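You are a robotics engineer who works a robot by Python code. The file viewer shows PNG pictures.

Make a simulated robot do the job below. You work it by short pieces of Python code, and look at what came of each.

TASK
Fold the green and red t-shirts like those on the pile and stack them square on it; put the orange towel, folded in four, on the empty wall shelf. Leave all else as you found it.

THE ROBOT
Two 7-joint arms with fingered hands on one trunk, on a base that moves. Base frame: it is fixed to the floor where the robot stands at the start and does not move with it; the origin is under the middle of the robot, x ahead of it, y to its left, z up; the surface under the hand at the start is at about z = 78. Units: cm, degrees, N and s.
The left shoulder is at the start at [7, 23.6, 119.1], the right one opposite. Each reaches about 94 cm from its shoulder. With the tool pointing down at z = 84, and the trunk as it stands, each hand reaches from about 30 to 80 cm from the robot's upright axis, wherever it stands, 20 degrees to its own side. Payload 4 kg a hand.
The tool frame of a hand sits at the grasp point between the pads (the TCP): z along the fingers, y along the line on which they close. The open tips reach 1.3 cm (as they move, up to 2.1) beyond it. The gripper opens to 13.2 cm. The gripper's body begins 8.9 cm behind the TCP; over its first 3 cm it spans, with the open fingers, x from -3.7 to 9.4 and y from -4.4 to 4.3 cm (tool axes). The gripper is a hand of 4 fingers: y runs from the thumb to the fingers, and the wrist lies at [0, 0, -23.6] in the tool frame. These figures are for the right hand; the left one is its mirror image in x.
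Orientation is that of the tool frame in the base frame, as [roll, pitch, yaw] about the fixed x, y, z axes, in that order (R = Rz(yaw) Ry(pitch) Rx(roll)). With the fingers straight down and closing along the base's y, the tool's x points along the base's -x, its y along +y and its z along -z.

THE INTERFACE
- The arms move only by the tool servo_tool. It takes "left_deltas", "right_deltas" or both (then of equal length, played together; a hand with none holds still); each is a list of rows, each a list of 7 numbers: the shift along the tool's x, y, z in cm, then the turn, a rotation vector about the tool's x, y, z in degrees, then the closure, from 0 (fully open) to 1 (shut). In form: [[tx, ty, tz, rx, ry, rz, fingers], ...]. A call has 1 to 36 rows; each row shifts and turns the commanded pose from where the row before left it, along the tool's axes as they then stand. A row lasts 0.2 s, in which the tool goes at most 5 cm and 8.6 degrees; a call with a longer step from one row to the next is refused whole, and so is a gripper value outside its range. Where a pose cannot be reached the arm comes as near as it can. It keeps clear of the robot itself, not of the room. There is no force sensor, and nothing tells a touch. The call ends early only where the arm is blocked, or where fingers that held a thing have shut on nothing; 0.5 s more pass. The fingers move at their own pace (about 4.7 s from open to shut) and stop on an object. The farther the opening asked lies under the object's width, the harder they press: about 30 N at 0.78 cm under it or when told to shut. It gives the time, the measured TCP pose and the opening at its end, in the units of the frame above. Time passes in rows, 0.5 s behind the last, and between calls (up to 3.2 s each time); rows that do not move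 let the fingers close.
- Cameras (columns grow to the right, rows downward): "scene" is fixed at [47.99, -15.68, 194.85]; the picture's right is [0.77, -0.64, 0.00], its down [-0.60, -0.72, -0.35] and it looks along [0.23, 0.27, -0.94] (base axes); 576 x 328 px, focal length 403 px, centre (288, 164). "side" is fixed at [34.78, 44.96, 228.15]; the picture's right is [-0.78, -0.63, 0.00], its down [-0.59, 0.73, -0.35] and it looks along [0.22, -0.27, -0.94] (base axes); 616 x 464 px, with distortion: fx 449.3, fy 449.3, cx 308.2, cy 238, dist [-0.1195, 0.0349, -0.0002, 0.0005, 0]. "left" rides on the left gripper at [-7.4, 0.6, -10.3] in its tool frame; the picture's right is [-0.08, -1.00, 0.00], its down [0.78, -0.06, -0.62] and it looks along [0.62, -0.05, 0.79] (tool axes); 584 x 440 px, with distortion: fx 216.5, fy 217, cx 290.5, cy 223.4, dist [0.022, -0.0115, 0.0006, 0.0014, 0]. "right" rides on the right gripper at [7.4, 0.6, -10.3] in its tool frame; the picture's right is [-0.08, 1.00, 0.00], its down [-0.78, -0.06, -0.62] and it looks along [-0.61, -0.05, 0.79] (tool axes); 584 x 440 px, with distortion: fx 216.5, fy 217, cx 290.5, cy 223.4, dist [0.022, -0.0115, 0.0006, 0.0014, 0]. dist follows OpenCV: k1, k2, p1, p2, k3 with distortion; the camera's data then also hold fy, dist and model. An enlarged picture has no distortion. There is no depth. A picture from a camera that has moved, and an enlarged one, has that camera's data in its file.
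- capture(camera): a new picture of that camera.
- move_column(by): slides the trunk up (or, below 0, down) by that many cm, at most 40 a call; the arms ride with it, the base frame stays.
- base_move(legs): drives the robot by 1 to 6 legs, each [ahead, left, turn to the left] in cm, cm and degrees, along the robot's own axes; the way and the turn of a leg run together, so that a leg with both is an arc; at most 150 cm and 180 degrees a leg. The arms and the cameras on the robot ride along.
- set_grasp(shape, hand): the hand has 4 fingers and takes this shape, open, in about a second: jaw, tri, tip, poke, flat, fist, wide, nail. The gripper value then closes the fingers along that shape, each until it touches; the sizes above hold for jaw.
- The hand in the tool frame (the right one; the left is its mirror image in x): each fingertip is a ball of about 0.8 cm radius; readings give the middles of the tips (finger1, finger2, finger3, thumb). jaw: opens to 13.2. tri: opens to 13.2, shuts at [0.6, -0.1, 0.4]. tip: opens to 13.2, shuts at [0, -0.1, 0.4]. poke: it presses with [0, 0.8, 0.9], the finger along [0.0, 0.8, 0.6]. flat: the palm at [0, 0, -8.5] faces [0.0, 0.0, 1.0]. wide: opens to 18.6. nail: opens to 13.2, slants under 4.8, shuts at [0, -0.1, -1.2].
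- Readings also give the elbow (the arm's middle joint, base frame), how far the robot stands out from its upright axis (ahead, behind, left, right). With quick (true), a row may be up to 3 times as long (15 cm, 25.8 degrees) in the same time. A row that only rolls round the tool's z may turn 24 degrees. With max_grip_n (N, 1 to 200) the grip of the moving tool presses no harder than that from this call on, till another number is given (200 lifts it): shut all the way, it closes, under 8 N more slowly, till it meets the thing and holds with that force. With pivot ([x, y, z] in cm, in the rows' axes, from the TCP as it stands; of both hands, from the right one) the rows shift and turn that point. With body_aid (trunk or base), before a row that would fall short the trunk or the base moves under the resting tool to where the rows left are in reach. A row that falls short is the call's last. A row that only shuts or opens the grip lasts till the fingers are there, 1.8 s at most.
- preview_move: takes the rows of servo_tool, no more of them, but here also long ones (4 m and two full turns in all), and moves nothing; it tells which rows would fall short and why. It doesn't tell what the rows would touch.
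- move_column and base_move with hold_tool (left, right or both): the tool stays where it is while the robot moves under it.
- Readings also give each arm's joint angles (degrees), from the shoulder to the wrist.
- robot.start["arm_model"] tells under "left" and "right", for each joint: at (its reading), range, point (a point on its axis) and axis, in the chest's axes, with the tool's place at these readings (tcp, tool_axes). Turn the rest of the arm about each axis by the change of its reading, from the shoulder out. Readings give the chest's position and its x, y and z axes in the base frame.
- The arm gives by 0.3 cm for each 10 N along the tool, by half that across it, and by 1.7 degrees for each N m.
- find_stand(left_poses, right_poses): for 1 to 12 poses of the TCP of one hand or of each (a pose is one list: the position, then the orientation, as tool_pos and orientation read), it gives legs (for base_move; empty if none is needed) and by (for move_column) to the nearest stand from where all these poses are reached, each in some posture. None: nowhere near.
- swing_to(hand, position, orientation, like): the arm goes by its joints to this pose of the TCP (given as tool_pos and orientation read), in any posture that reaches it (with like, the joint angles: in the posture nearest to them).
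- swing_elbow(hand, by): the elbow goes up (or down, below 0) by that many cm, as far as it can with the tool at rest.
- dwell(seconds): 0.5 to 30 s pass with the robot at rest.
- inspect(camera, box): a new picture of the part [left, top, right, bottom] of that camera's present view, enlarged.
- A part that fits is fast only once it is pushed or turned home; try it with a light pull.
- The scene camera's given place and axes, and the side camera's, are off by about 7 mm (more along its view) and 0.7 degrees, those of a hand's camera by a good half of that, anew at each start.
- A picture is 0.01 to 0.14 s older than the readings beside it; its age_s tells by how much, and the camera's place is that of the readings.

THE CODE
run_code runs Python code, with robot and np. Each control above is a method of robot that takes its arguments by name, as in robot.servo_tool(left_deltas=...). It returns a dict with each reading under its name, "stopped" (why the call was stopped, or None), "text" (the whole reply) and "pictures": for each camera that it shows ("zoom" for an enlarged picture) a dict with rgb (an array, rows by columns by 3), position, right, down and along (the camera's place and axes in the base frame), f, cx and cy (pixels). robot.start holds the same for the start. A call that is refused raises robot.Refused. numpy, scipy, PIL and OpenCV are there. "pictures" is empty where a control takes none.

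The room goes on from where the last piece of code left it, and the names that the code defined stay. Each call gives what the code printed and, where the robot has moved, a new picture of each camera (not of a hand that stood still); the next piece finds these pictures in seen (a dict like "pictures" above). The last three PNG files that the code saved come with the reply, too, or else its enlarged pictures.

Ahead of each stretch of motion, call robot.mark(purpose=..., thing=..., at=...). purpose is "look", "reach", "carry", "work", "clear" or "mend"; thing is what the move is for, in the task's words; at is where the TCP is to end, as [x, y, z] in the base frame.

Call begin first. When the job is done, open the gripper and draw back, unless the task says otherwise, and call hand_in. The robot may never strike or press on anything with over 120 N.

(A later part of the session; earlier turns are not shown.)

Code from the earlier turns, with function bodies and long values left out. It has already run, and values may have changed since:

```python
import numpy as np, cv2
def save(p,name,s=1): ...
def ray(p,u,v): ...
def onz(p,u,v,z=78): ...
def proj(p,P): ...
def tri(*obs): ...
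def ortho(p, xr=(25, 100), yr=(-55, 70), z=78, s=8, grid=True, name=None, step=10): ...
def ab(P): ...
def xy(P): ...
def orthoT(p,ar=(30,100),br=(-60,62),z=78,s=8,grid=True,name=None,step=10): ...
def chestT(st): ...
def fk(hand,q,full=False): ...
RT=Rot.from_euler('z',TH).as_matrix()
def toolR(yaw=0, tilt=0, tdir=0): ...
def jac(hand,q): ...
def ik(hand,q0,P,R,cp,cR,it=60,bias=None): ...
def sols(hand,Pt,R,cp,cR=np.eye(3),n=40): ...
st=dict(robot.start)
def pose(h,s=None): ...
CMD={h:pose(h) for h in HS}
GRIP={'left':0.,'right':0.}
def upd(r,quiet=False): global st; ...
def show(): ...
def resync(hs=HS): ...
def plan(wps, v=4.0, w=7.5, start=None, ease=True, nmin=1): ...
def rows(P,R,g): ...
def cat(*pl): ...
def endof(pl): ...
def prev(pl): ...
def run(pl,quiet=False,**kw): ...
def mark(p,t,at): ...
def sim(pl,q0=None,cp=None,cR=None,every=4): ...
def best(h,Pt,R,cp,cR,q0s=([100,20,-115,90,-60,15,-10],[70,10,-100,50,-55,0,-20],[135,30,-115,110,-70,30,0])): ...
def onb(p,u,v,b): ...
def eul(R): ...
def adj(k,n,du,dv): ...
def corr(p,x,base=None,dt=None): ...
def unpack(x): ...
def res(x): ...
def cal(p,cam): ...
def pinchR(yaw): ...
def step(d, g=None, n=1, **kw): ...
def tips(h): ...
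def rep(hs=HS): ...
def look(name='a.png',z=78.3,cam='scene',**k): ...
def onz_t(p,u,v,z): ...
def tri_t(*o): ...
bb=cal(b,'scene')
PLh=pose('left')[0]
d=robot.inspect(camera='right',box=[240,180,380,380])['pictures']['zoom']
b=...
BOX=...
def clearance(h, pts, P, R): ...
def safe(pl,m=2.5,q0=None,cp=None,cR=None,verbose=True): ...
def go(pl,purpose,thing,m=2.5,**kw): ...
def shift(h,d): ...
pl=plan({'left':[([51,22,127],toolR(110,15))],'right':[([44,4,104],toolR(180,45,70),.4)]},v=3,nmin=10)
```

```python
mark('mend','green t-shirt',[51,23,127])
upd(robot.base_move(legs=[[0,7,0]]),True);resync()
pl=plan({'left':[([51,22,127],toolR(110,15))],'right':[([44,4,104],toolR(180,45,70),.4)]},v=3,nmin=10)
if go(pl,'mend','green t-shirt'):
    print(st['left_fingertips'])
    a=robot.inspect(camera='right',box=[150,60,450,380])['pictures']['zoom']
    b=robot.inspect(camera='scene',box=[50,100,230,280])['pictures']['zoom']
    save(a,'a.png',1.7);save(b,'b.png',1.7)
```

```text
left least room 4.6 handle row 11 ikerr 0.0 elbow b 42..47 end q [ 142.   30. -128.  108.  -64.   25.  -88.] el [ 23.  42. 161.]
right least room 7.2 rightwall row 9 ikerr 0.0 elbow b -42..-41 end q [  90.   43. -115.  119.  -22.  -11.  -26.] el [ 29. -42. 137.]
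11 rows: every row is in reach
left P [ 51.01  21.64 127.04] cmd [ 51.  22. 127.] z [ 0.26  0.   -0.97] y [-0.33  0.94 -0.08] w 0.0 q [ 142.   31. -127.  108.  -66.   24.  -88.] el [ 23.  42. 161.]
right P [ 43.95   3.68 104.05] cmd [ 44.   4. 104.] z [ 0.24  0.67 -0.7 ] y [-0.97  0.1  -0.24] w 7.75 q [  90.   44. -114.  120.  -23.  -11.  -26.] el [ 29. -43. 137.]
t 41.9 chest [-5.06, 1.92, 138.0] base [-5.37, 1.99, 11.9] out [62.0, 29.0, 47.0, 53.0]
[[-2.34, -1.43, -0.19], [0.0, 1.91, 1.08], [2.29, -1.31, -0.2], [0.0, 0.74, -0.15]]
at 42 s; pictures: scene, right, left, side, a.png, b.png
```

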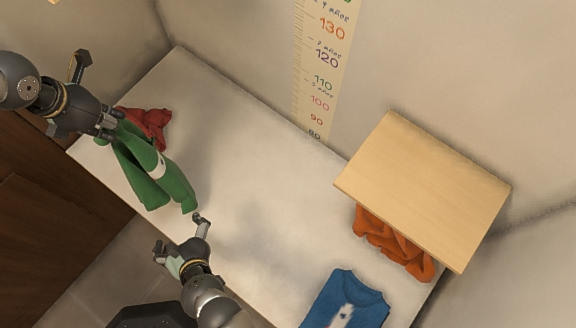

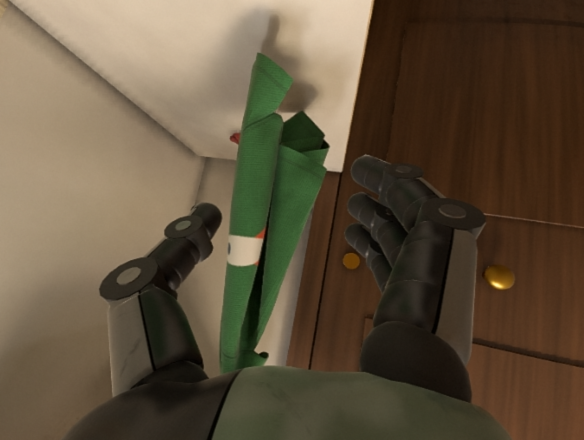

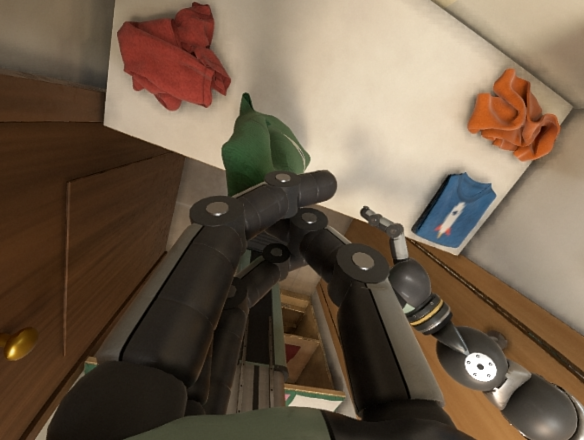

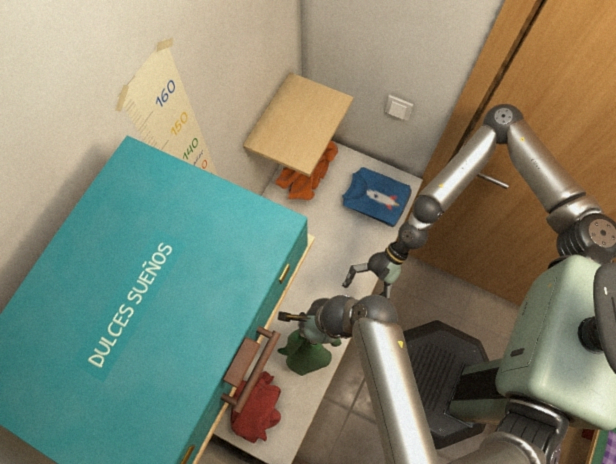

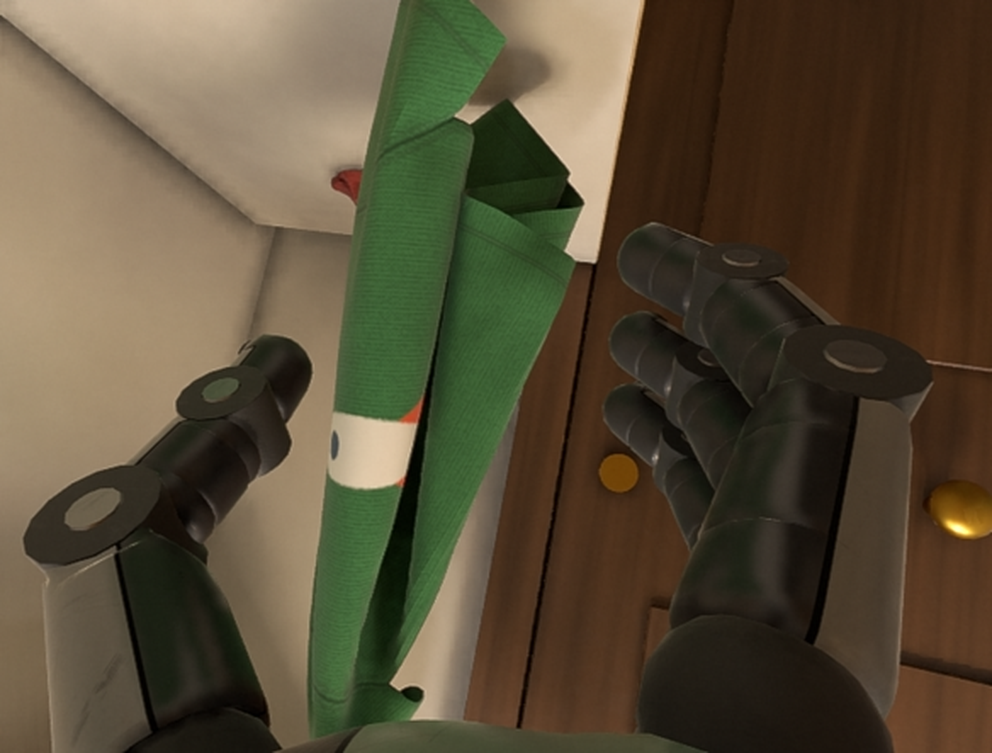

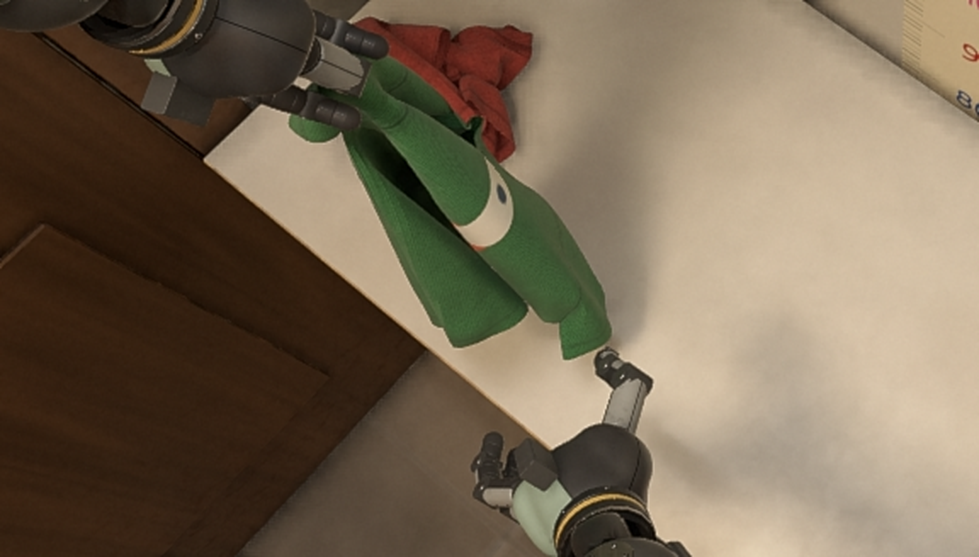

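```python
aa=cal(a,'right');bb=cal(b,'scene');k=1.7
for n,p,q in [('e1',(575,262),(457,347)),('e2',(470,197),(527,308)),('sleeve',(505,38),(563,359)),('dot',(335,443),(501,195))]:
    X,e=tri_t((aa,p[0]/k,p[1]/k),(bb,q[0]/k,q[1]/k));print(n,X,e,np.linalg.norm(X-pose('left')[0]))
a2=robot.inspect(camera='right',box=[255,100,345,220])['pictures']['zoom']
b2=robot.inspect(camera='scene',box=[115,160,185,220])['pictures']['zoom']
c2=robot.inspect(camera='side',box=[275,315,345,385])['pictures']['zoom']
save(a2,'a.png',1.6);save(b2,'b.png',1.6);save(c2,'c.png',1.2)
```

```text
e1 [42.16 17.19 95.03] [0.32, 0.32] 33.50731412691862
e2 [48.2  16.09 92.52] [0.37, 0.37] 35.075782243593665
sleeve [47.15 12.95 85.78] [0.27, 0.27] 42.34144541699067
dot [ 53.1   18.07 106.67] [0.08, 0.08] 20.785304905148738
at 45 s; pictures: a.png, b.png, c.png
```

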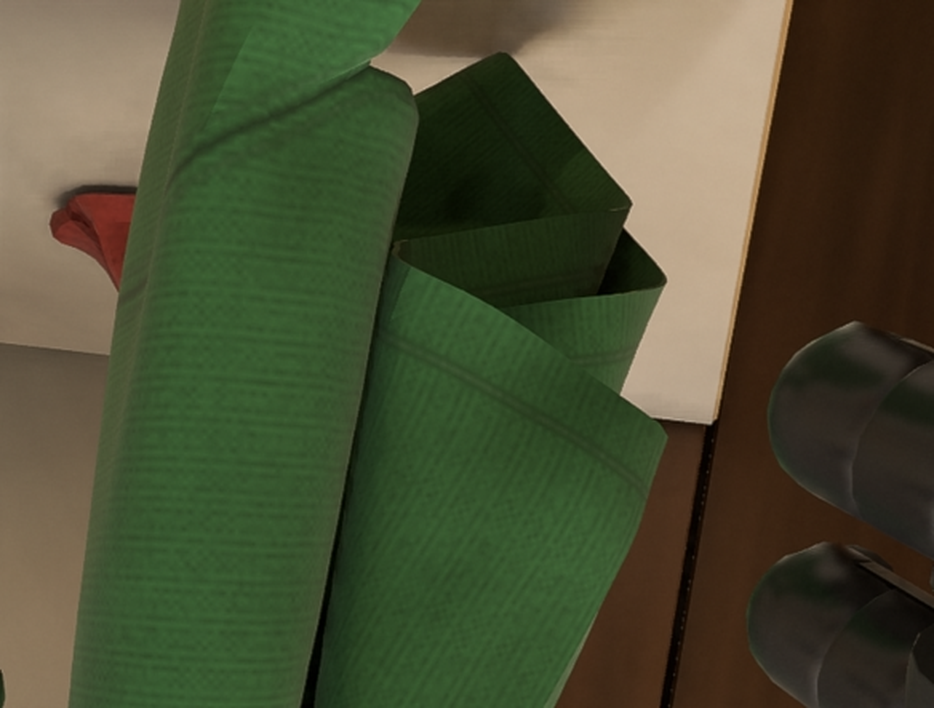

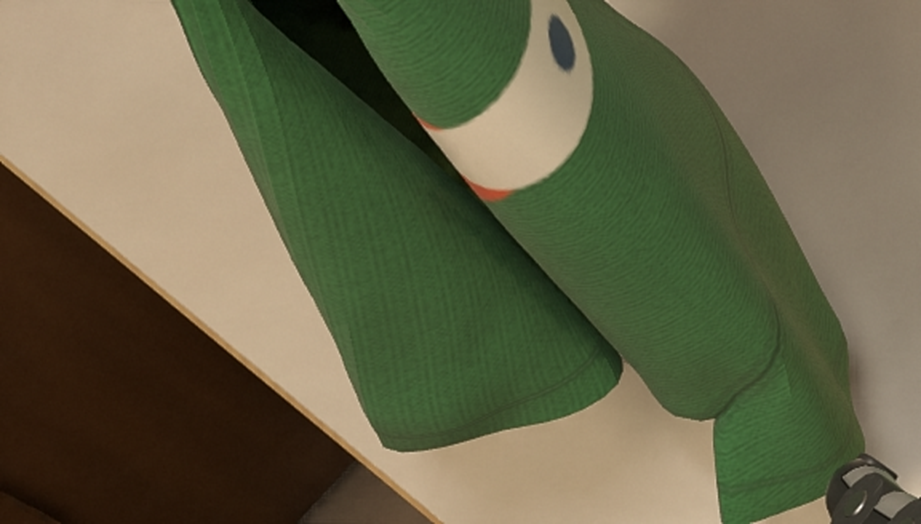

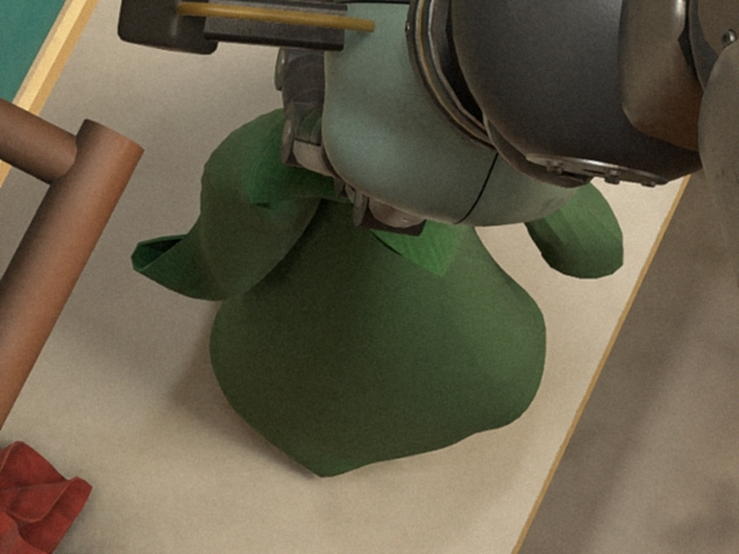

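```python
Rg=toolR(100,58,10);zg=(RT.T@Rg)[:,2];Pg=np.array([45.5,17.3,97.3]);print(zg)
pl=plan({'right':[([37.5,9,102],toolR(135,52,35),.52),(Pg-6*zg,Rg,.6)]},v=3)
if go(pl,'mend','green t-shirt'):
    a=robot.inspect(camera='right',box=[150,60,450,380])['pictures']['zoom']
    b=robot.inspect(camera='scene',box=[90,150,210,260])['pictures']['zoom']
    save(a,'a.png',1.7);save(b,'b.png',1.7)
```

```text
[ 0.84  0.15 -0.53]
right least room 6.7 rightwall row 2 ikerr 0.0 elbow b -43..-19 end q [  65.    2. -117.  109.   19.  -97.    4.] el [ 33. -19. 122.]
12 rows: every row is in reach
left P [ 51.    21.66 127.04] cmd [ 51.  22. 127.] z [ 0.26  0.   -0.97] y [-0.33  0.94 -0.08] w 0.0 q [ 142.   31. -127.  108.  -66.   24.  -88.] el [ 23.  42. 161.]
right P [ 40.46  16.2  100.49] cmd [ 40.49  16.42 100.48] z [ 0.83  0.15 -0.53] y [-0.17  0.98  0.  ] w 5.34 q [  67.    2. -119.  110.   22.  -97.    3.] el [ 33. -19. 123.]
t 48.4 chest [-5.12, 1.98, 137.98] base [-5.37, 1.99, 11.9] out [62.0, 29.0, 47.0, 30.0]
at 49 s; pictures: scene, right, side, a.png, b.png
```

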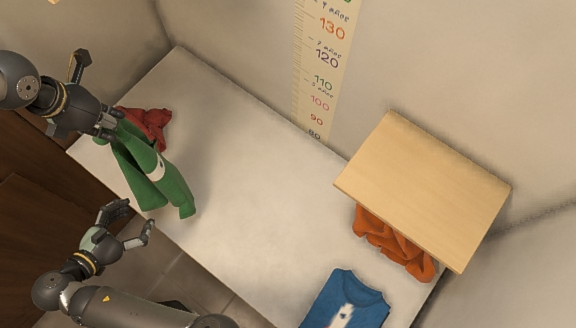

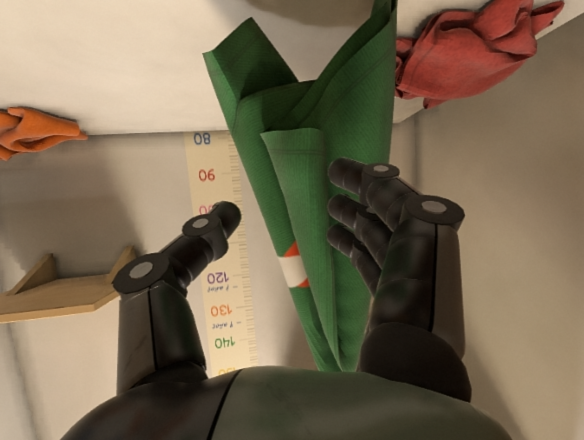

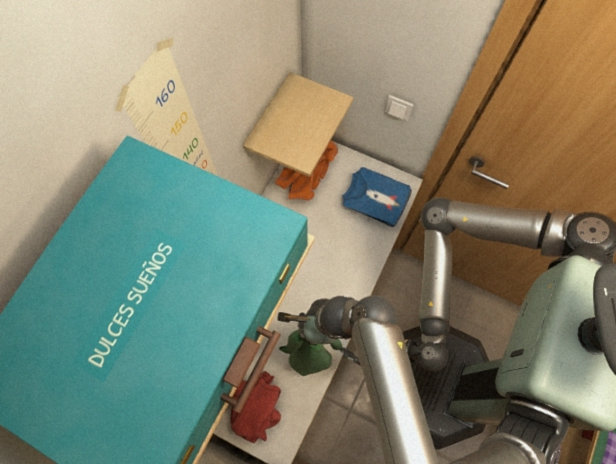

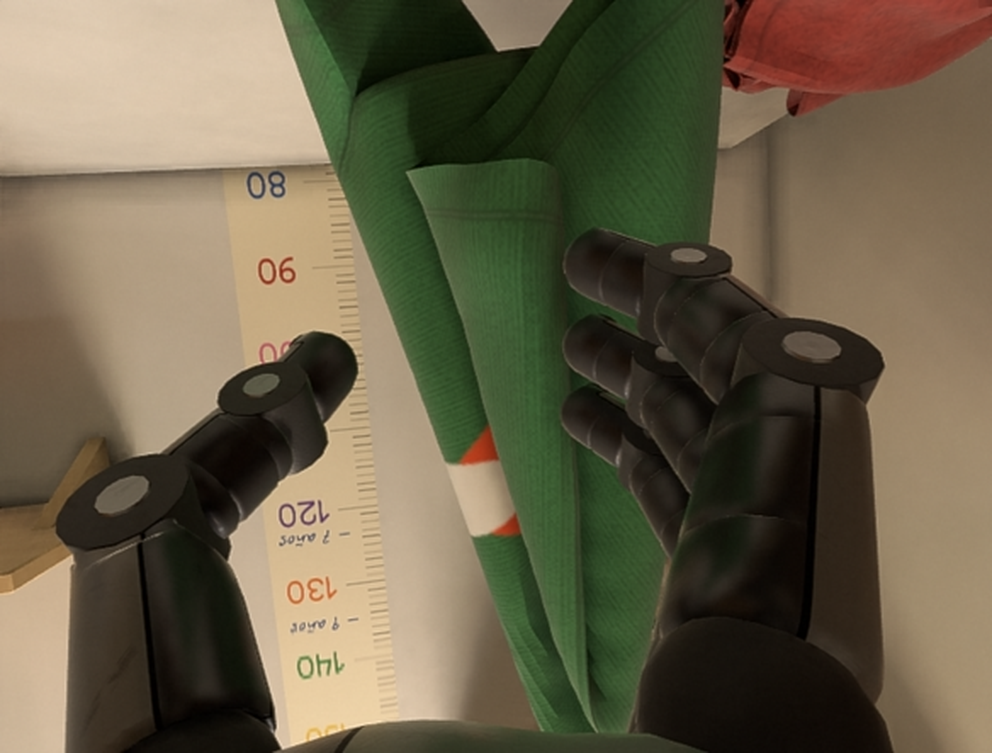

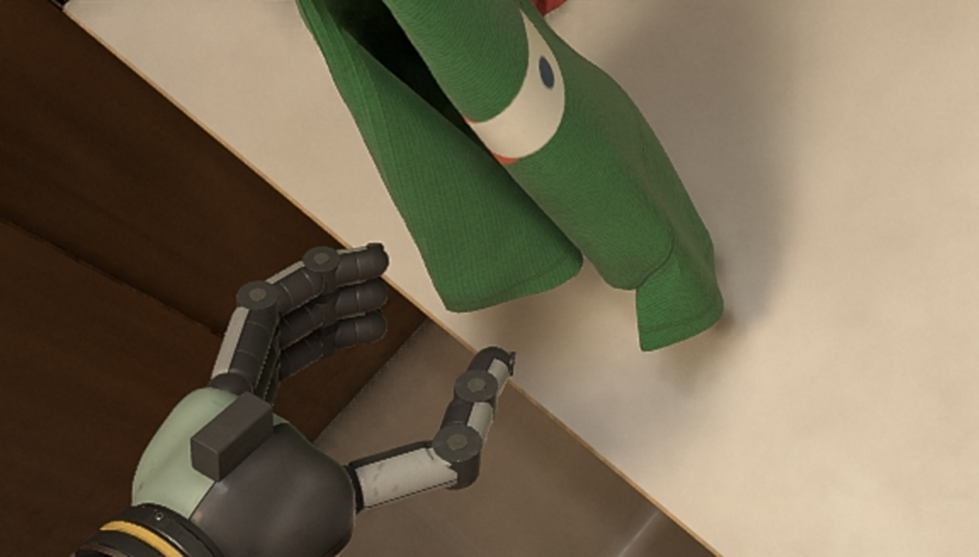

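```python
aa=cal(a,'right');bb=cal(b,'scene')
for n,X in [('e1',[42.16,17.19,95.03]),('e2',[48.2,16.09,92.52]),('Pg',Pg)]: print(n,proj(aa,xy(np.array(X)))*1.7)
for z in (96,95,94,93): print(onz_t(aa,555/1.7,165/1.7,z),onz_t(aa,408/1.7,170/1.7,z))
a2=robot.inspect(camera='right',box=[240,70,380,200])['pictures']['zoom']
c2=robot.inspect(camera='side',box=[305,320,365,375])['pictures']['zoom']
im=np.clip((a2['rgb']/255.)**.7*290,0,255).astype(np.uint8)
save(im,'a.png',1.6);save(c2,'c.png',1.2)
```

```text
e1 [468.94 169.31]
e2 [416.03 154.36]
Pg [464.04 268.93]
[38.93 18.62 96.  ] [39.04 15.4  96.  ]
[42.05 19.62 95.  ] [42.2  15.51 95.  ]
[45.17 20.63 94.  ] [45.35 15.63 94.  ]
[48.3  21.63 93.  ] [48.5  15.75 93.  ]
at 49 s; pictures: a.png, c.png
```

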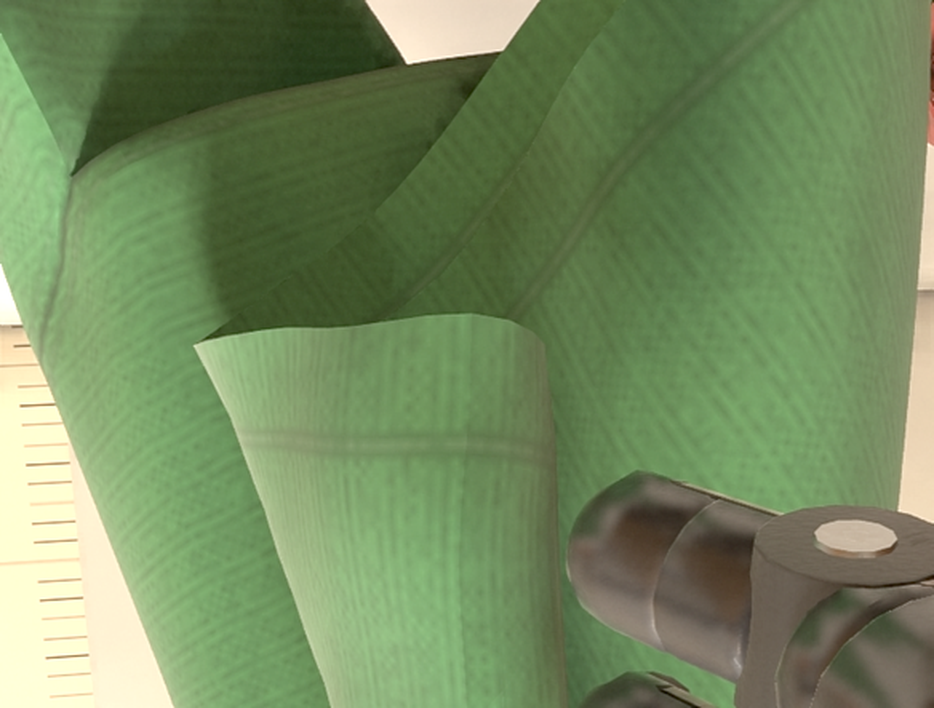

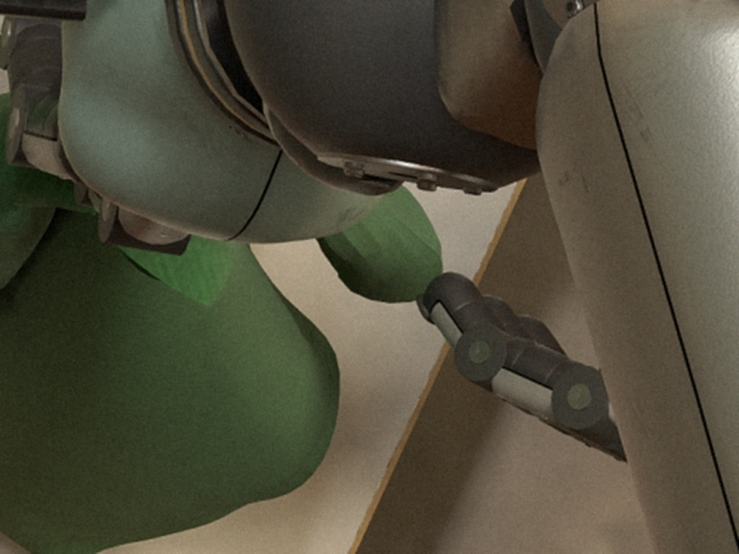

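```python
Pg=np.array([45.3,18.2,97.4])
pl=plan({'right':[(Pg-4*zg,Rg,.55),(Pg,Rg,.55)]},v=1.6)
if go(pl,'mend','green t-shirt',quiet=True):
    a=robot.capture(camera='right')['pictures']['right']
    step({'right':[0,0,0]},g=1.0,n=8,max_grip_n=12);rep();print(st['right_fingertips'])
    b=robot.inspect(camera='scene',box=[90,150,210,260])['pictures']['zoom']
    a2=robot.inspect(camera='right',box=[190,100,400,300])['pictures']['zoom']
    save(a,'a.png');save(a2,'b.png',1.4);save(b,'c.png',1.5)
```

```text
right least room 18.4 table row 5 ikerr 0.0 elbow b -19..-19 end q [  61.    2. -114.   98.   21.  -87.   -2.] el [ 32. -19. 120.]
5 rows: every row is in reach
left [ 51.01  21.77 127.03] cmd [ 51.  22. 127.] ori [-175.0, 14.2, -147.7] w 0.0 tipz [-0.19  1.12 -0.2  -0.09] chest 137.98
right [45.26 17.96 97.46] cmd [45.3 18.2 97.4] ori [179.8, 57.8, -158.2] w 1.08 tipz [0.24 0.43 0.26 0.01] chest 137.98
[[2.31, 1.02, 0.24], [-0.02, 0.99, 0.43], [-2.23, 0.9, 0.26], [0.11, -0.84, 0.01]]
at 55 s; pictures: scene, right, side, a.png, b.png, c.png
```

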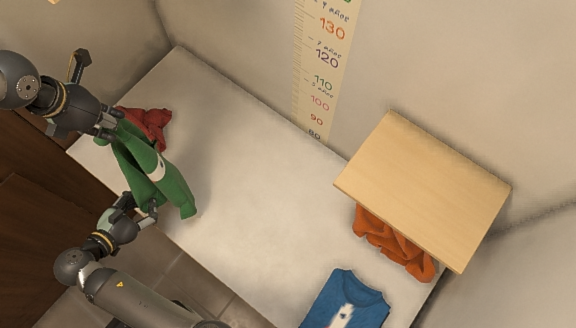

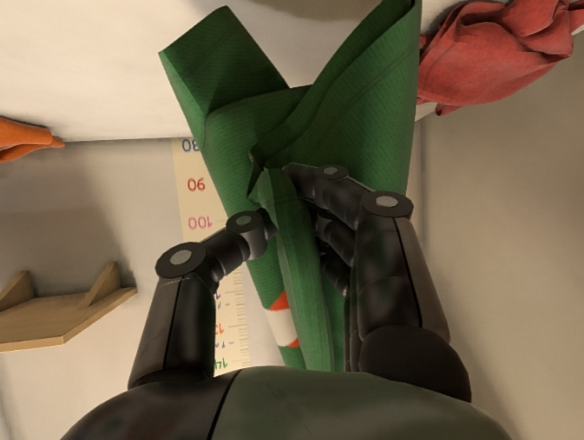

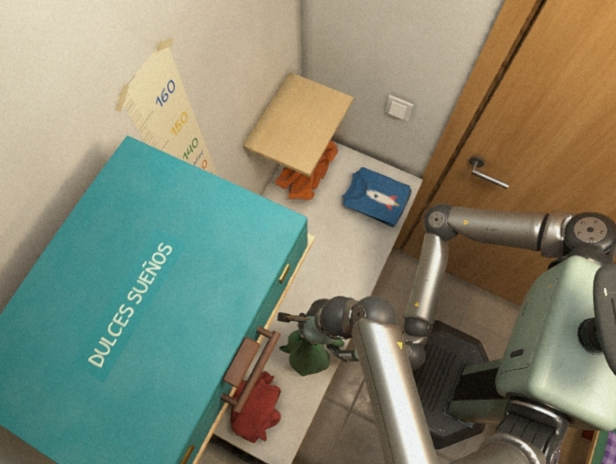

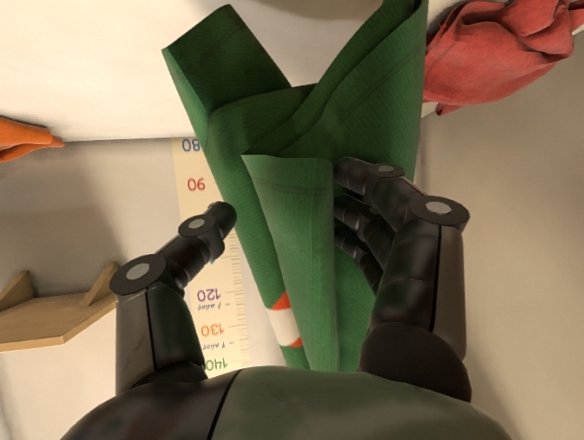

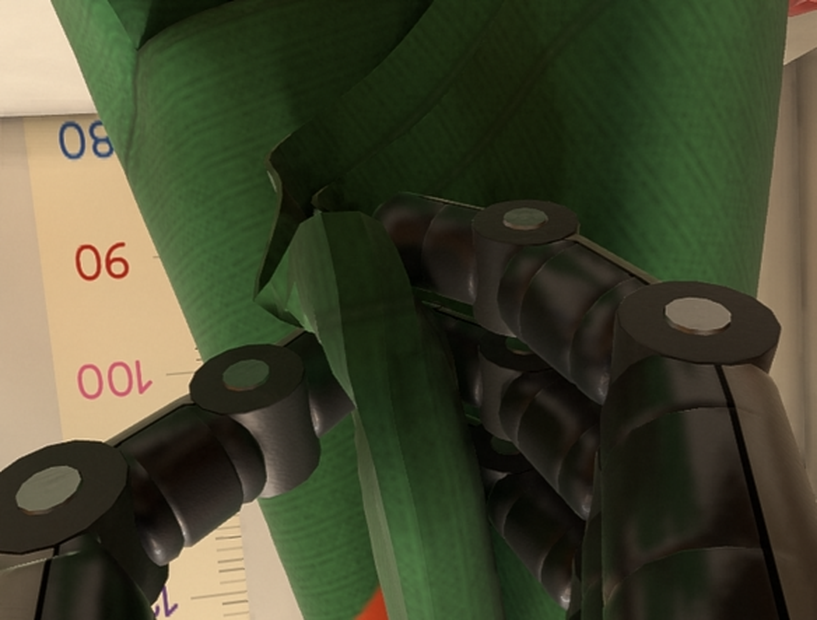

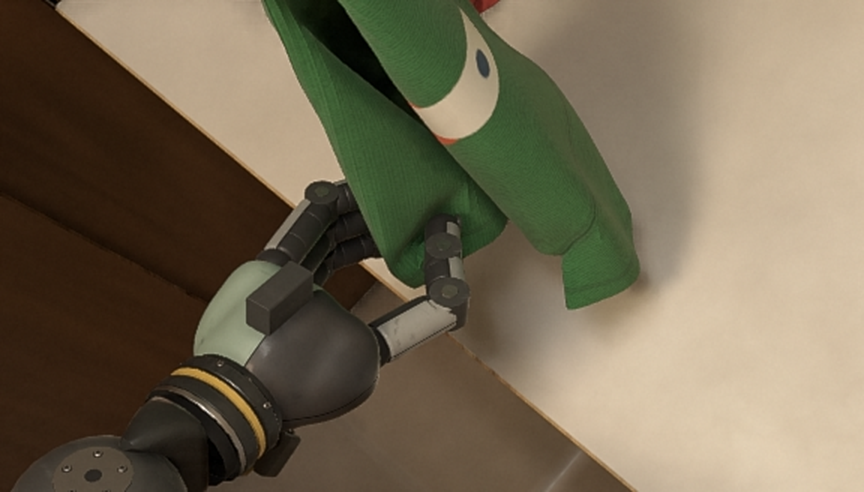

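```python
Lw=[[50.5,21,127],[49.5,19.5,127],[48,17,127]]
def arc(L,az,dip,r=28.6): return np.array(L)+r*np.array([np.cos(np.radians(az))*np.cos(np.radians(dip)),np.sin(np.radians(az))*np.cos(np.radians(dip)),-np.sin(np.radians(dip))])
pl=plan({'left':[(Lw[0],toolR(130,15)),(Lw[1],toolR(155,15)),(Lw[2],toolR(180,12))],
         'right':[(arc(Lw[0],-115,62),toolR(130,45,30)),(arc(Lw[1],-98,38),toolR(158,28,35)),(arc(Lw[2],-90,15),toolR(180,12))]},v=3)
print(np.linalg.norm(pl['left'][0]-pl['right'][0],axis=1))
if go(pl,'mend','green t-shirt'):
    print(st['left_fingertips'],st['right_fingertips'])
    b=robot.inspect(camera='scene',box=[40,100,320,328])['pictures']['zoom'];save(b,'a.png',1.6)
```

```text
[30.38 30.15 29.68 29.23 28.85 28.56 28.39 28.34 28.4  28.52 28.61 28.62 28.6  28.58 28.58 28.6 ]
left least room 4.6 handle row 1 ikerr 0.0 elbow b 41..43 end q [ 136.   29. -116.  109.  -72.   25.  -13.] el [ 25.  41. 160.]
right least room 11.5 lever row 4 ikerr 10.2 elbow b -32..-7 end q [  13.   -3.  -10.  131.   -5. -115. -165.] el [ 14. -23. 105.]
15 rows: every row is in reach
left P [ 48.    16.62 127.02] cmd [ 48.  17. 127.] z [ 0.21  0.01 -0.98] y [-0.98  0.   -0.21] w 0.0 q [ 138.   28. -117.  109.  -71.   26.  -12.] el [ 25.  40. 161.]
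right P [ 47.94 -10.99 119.49] cmd [ 48.   -10.63 119.6 ] z [ 0.21  0.   -0.98] y [-0.98 -0.   -0.21] w 0.0 q [ 126.   31. -114.  113.  -71.   14.  -10.] el [ 28. -36. 156.]
t 60.8 chest [-5.06, 1.89, 137.97] base [-5.37, 1.99, 11.9] out [58.0, 29.0, 45.0, 46.0]
[[-2.34, -1.43, -0.19], [0.02, 1.92, 1.06], [2.29, -1.31, -0.2], [0.01, 0.75, -0.09]] [[2.42, 0.25, 0.17], [-0.04, 1.16, 0.66], [-2.34, -0.04, 0.23], [-0.01, -0.47, 0.16]]
at 61 s; pictures: scene, right, left, side, a.png
```

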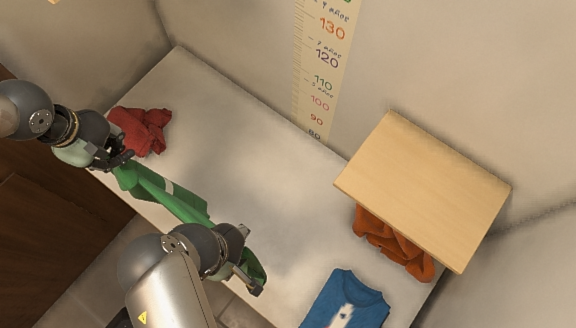

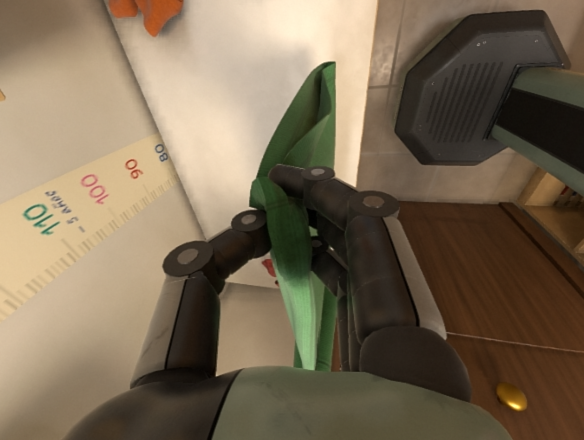

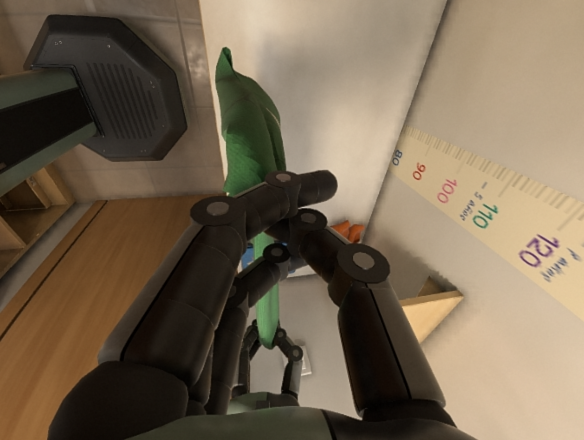

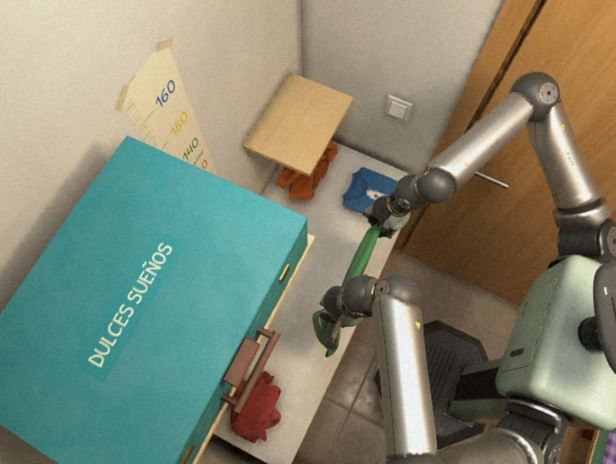

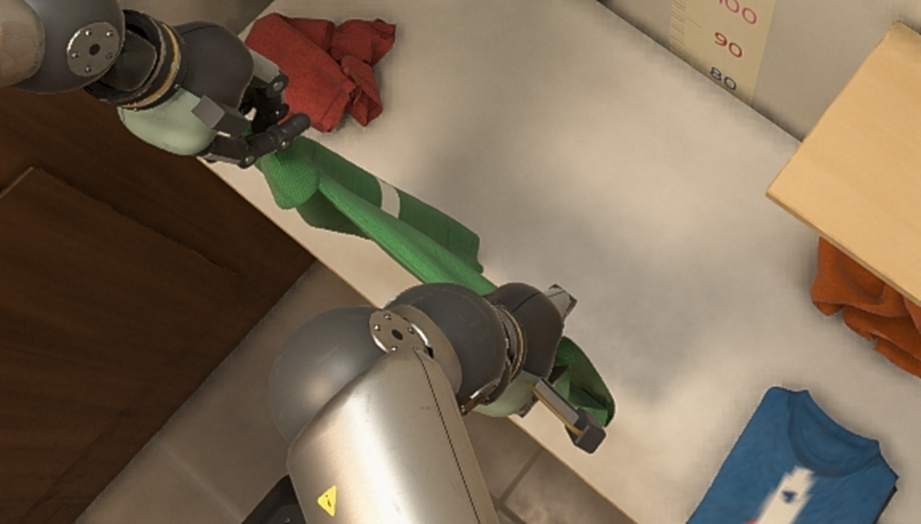

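```python
L=[([39,17,124],toolR(180,5)),([36.5,17,112],toolR(180,0)),([41,17,101],toolR(180,0)),([53,17,93],toolR(180,10)),([70,17,86],toolR(180,25))]
Rr=[([39,-10.6,116.5],toolR(180,5)),([36.5,-10.6,104.5],toolR(180,0)),([40.5,-10.6,93.5],toolR(180,0)),([48,-10.6,87.5],toolR(180,10)),([62.7,-10.6,83.5],toolR(180,20))]
pl=plan({'left':L,'right':Rr},v=2.6)
print(np.linalg.norm(pl['left'][0]-pl['right'][0],axis=1).max())
if go(pl,'work','green t-shirt'):
    print(st['left_fingertips'],st['right_fingertips']);p=look()
```

```text
28.68915201164056
left least room 7.8 handle row 1 ikerr 0.0 elbow b 27..43 end q [  82.    5. -136.   47.  -33.    2.  -32.] el [ 36.  27. 131.]
right least room 8.5 table row 27 ikerr 0.0 elbow b -37..-25 end q [  82.   11. -132.   62.  -37.   -6.  -31.] el [ 36. -25. 131.]
27 rows: every row is in reach
left P [69.97 16.75 86.02] cmd [70. 17. 86.] z [ 0.42 -0.   -0.91] y [-0.91  0.   -0.42] w 0.0 q [  78.    9. -123.   47.  -39.   -5.  -43.] el [ 36.  29. 130.]
right P [ 62.64 -10.7   83.4 ] cmd [ 62.7 -10.6  83.5] z [ 0.34  0.01 -0.94] y [-0.94 -0.   -0.34] w 0.0 q [  80.   15. -124.   63.  -40.  -10.  -36.] el [ 35. -27. 130.]
t 67.4 chest [-4.91, 1.93, 138.02] base [-5.37, 1.99, 11.9] out [77.0, 29.0, 35.0, 38.0]
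[[-2.34, -1.43, -0.19], [0.02, 1.92, 1.06], [2.29, -1.31, -0.2], [0.01, 0.91, -0.13]] [[2.3, 0.11, 0.22], [-0.04, 1.16, 0.66], [-2.34, -0.04, 0.23], [-0.01, -0.47, 0.16]]
at 68 s; pictures: scene, right, left, side, a.png
```

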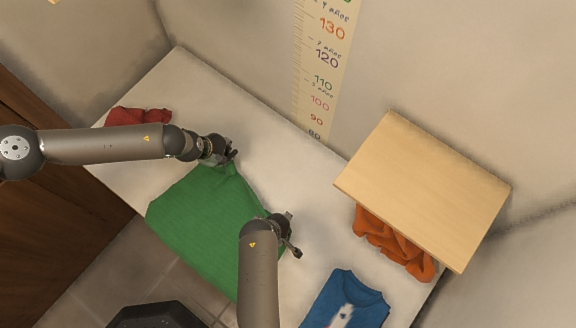

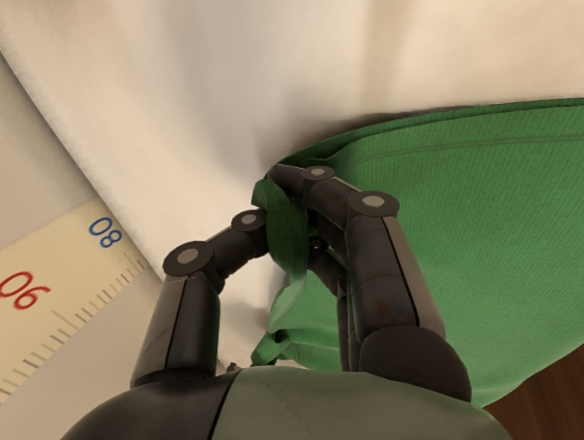

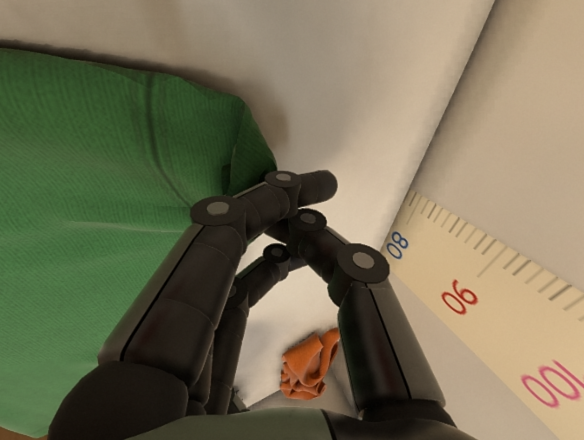

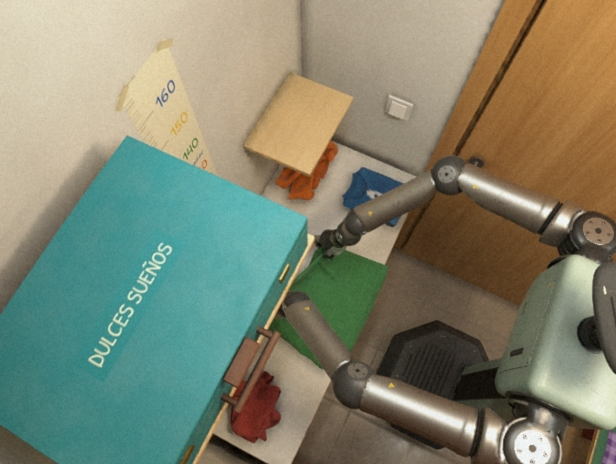

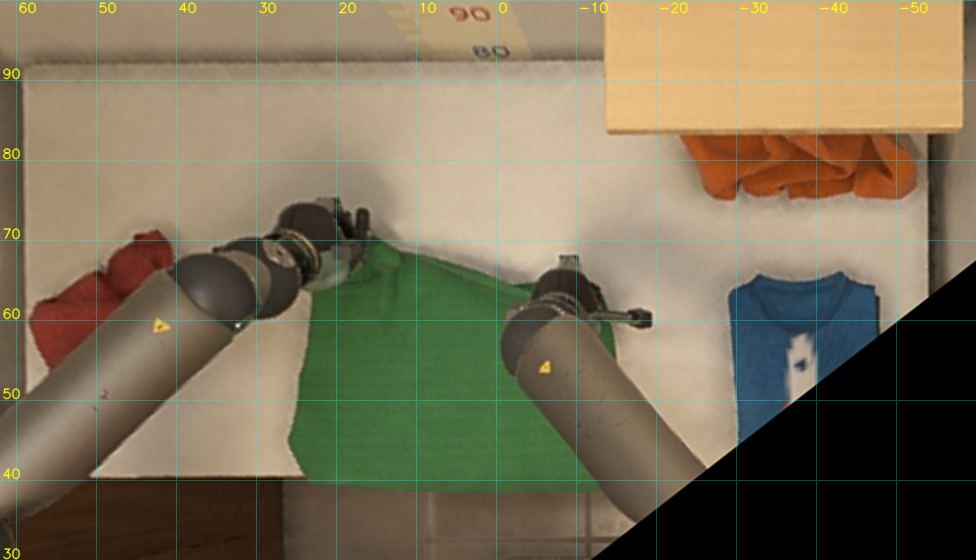

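```python
b=robot.inspect(camera='scene',box=[130,130,270,270])['pictures']['zoom']
orthoT(cal(b,'scene'),(32,80),(-5,40),z=78.4,s=18,name='a.png',step=5)
a=robot.inspect(camera='left',box=[0,20,330,300])['pictures']['zoom'];save(a,'b.png',1.5)
c=robot.inspect(camera='side',box=[260,230,410,390])['pictures']['zoom'];save(c,'c.png',1.5)
```

```text
at 69 s; pictures: a.png, b.png, c.png
```

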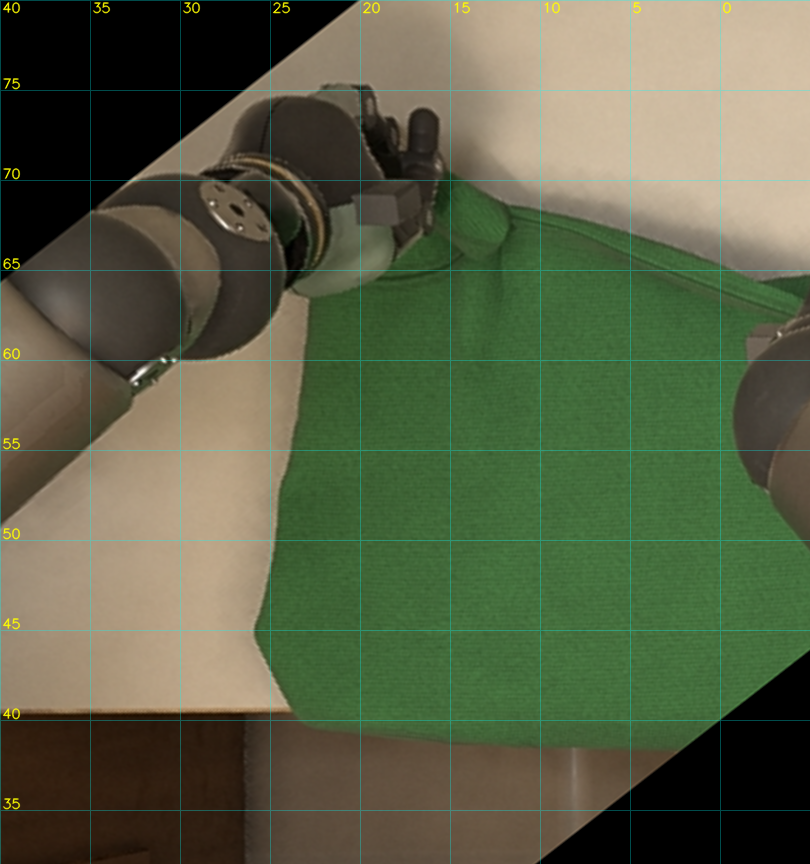

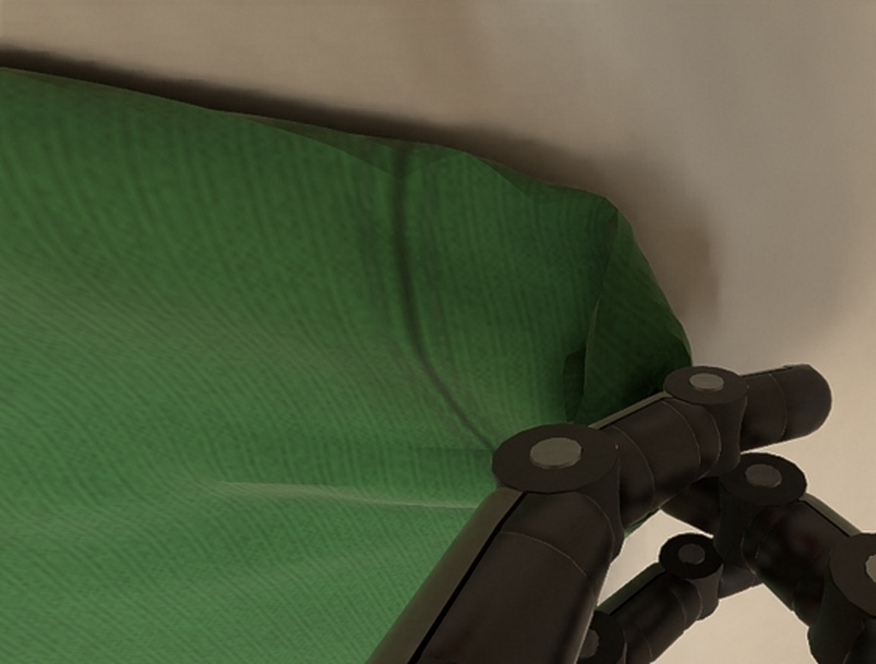

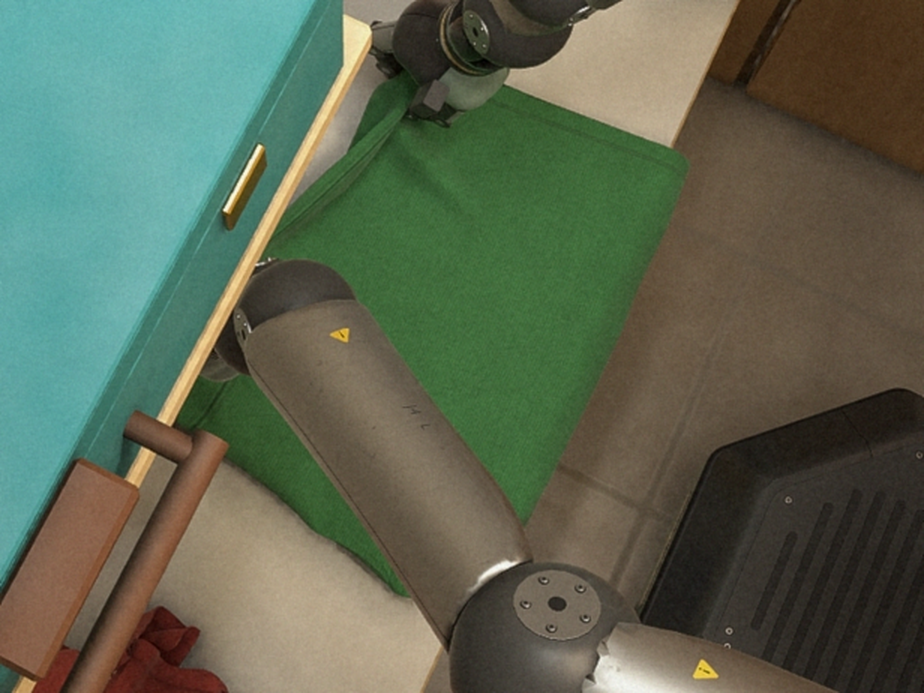

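```python
pl=plan({'left':[([64,21,99],toolR(180,20))],'right':[([57.8,-6.6,93],toolR(180,18))]},v=2.5)
if go(pl,'mend','green t-shirt'):
    b=robot.inspect(camera='scene',box=[110,110,270,270])['pictures']['zoom'];save(b,'a.png',1.6)
    c=robot.inspect(camera='side',box=[260,230,410,390])['pictures']['zoom'];save(c,'c.png',1.5)
```

```text
left least room 11.9 table row 1 ikerr 0.0 elbow b 30..39 end q [  96.   26. -118.   79.  -54.   -6.  -36.] el [ 35.  39. 140.]
right least room 9.3 table row 1 ikerr 0.0 elbow b -28..-27 end q [  90.   17. -119.   83.  -54.  -13.  -24.] el [ 36. -28. 136.]
7 rows: every row is in reach
left P [63.96 20.76 98.99] cmd [64. 21. 99.] z [ 0.34  0.   -0.94] y [-0.94  0.01 -0.34] w 0.0 q [  95.   26. -117.   79.  -54.   -8.  -36.] el [ 34.  39. 140.]
right P [57.84 -6.73 92.88] cmd [57.8 -6.6 93. ] z [ 0.31  0.01 -0.95] y [-0.95 -0.   -0.31] w 0.0 q [  90.   18. -119.   84.  -53.  -14.  -24.] el [ 36. -29. 137.]
t 70.7 chest [-4.87, 1.98, 138.28] base [-5.37, 1.99, 11.9] out [72.0, 29.0, 44.0, 40.0]
at 71 s; pictures: scene, right, left, side, a.png, c.png
```

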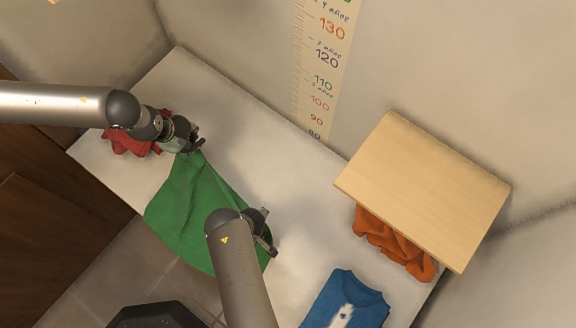

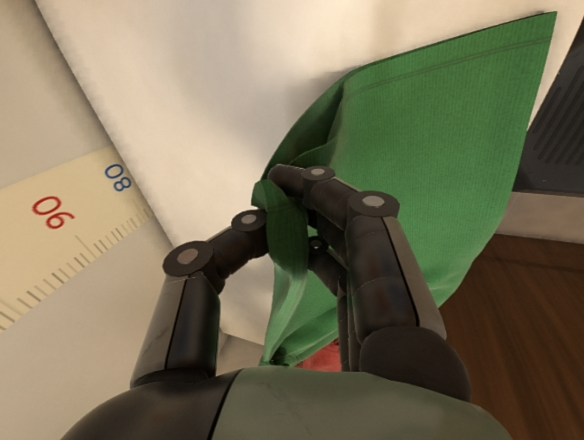

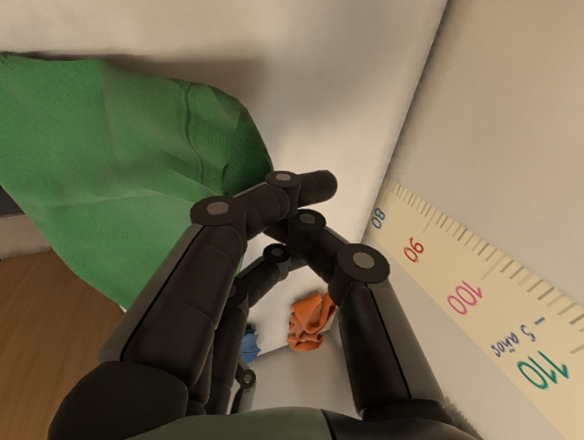

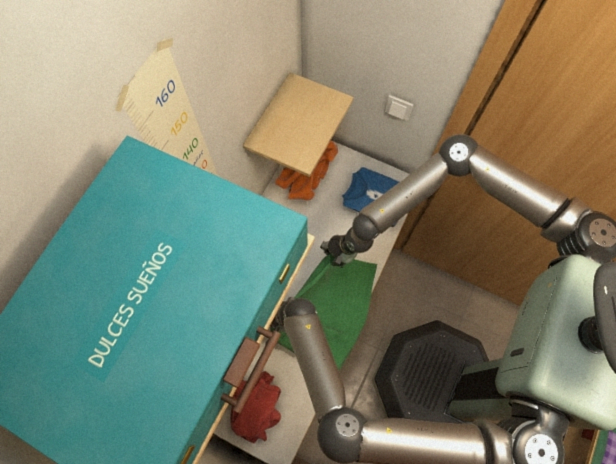

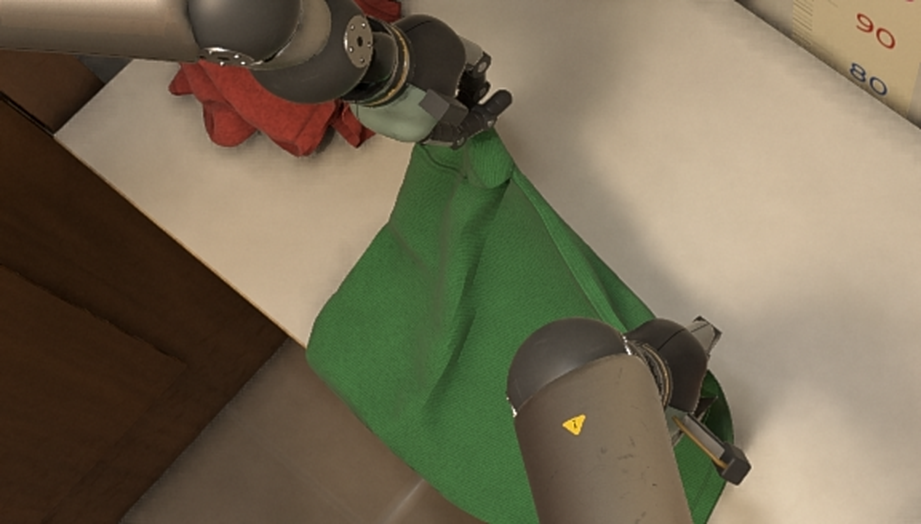

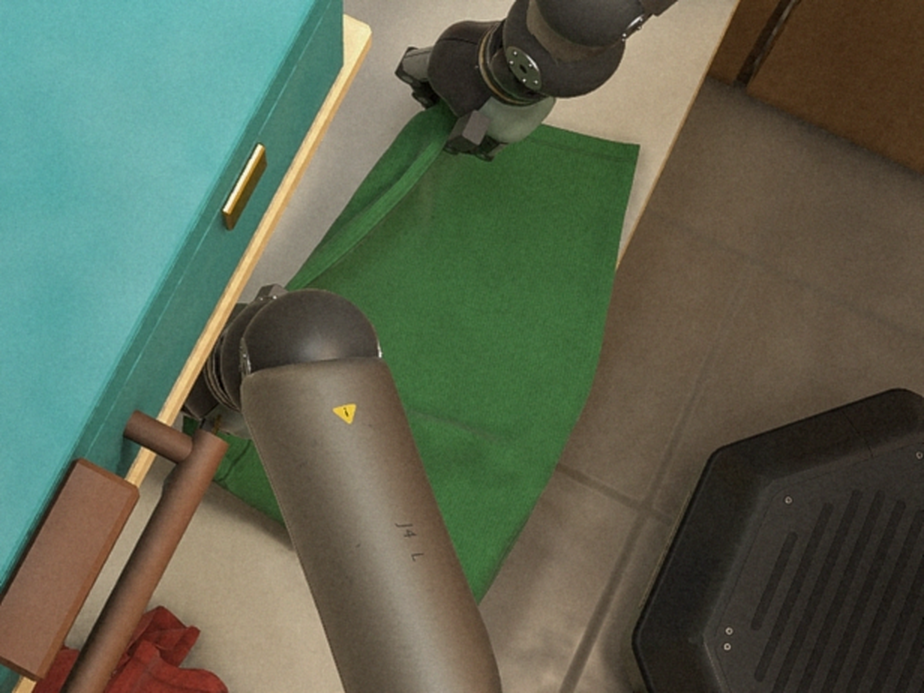

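```python
cc=cal(c,'side');print('near hem corner',onz_t(cc,638/1.5,145/1.5,78.4))
i1=orthoT(cal(b,'scene'),(32,80),(-20,40),z=78.4,s=10,step=5)
i2=orthoT(cal(seen['left'],'left'),(32,80),(-20,40),z=78.4,s=10,step=5)
i3=orthoT(cal(seen['right'],'right'),(32,80),(-20,40),z=78.4,s=10,step=5)
i4=orthoT(cc,(32,80),(-20,40),z=78.4,s=10,step=5)
save(np.vstack([np.hstack([i1,i2]),np.hstack([i3,i4])]),'a.png')
a=robot.inspect(camera='left',box=[0,0,330,280])['pictures']['zoom'];save(a,'b.png',1.5)
```

```text
near hem corner [ 43.2  -15.09  78.4 ]
at 71 s; pictures: a.png, b.png
```

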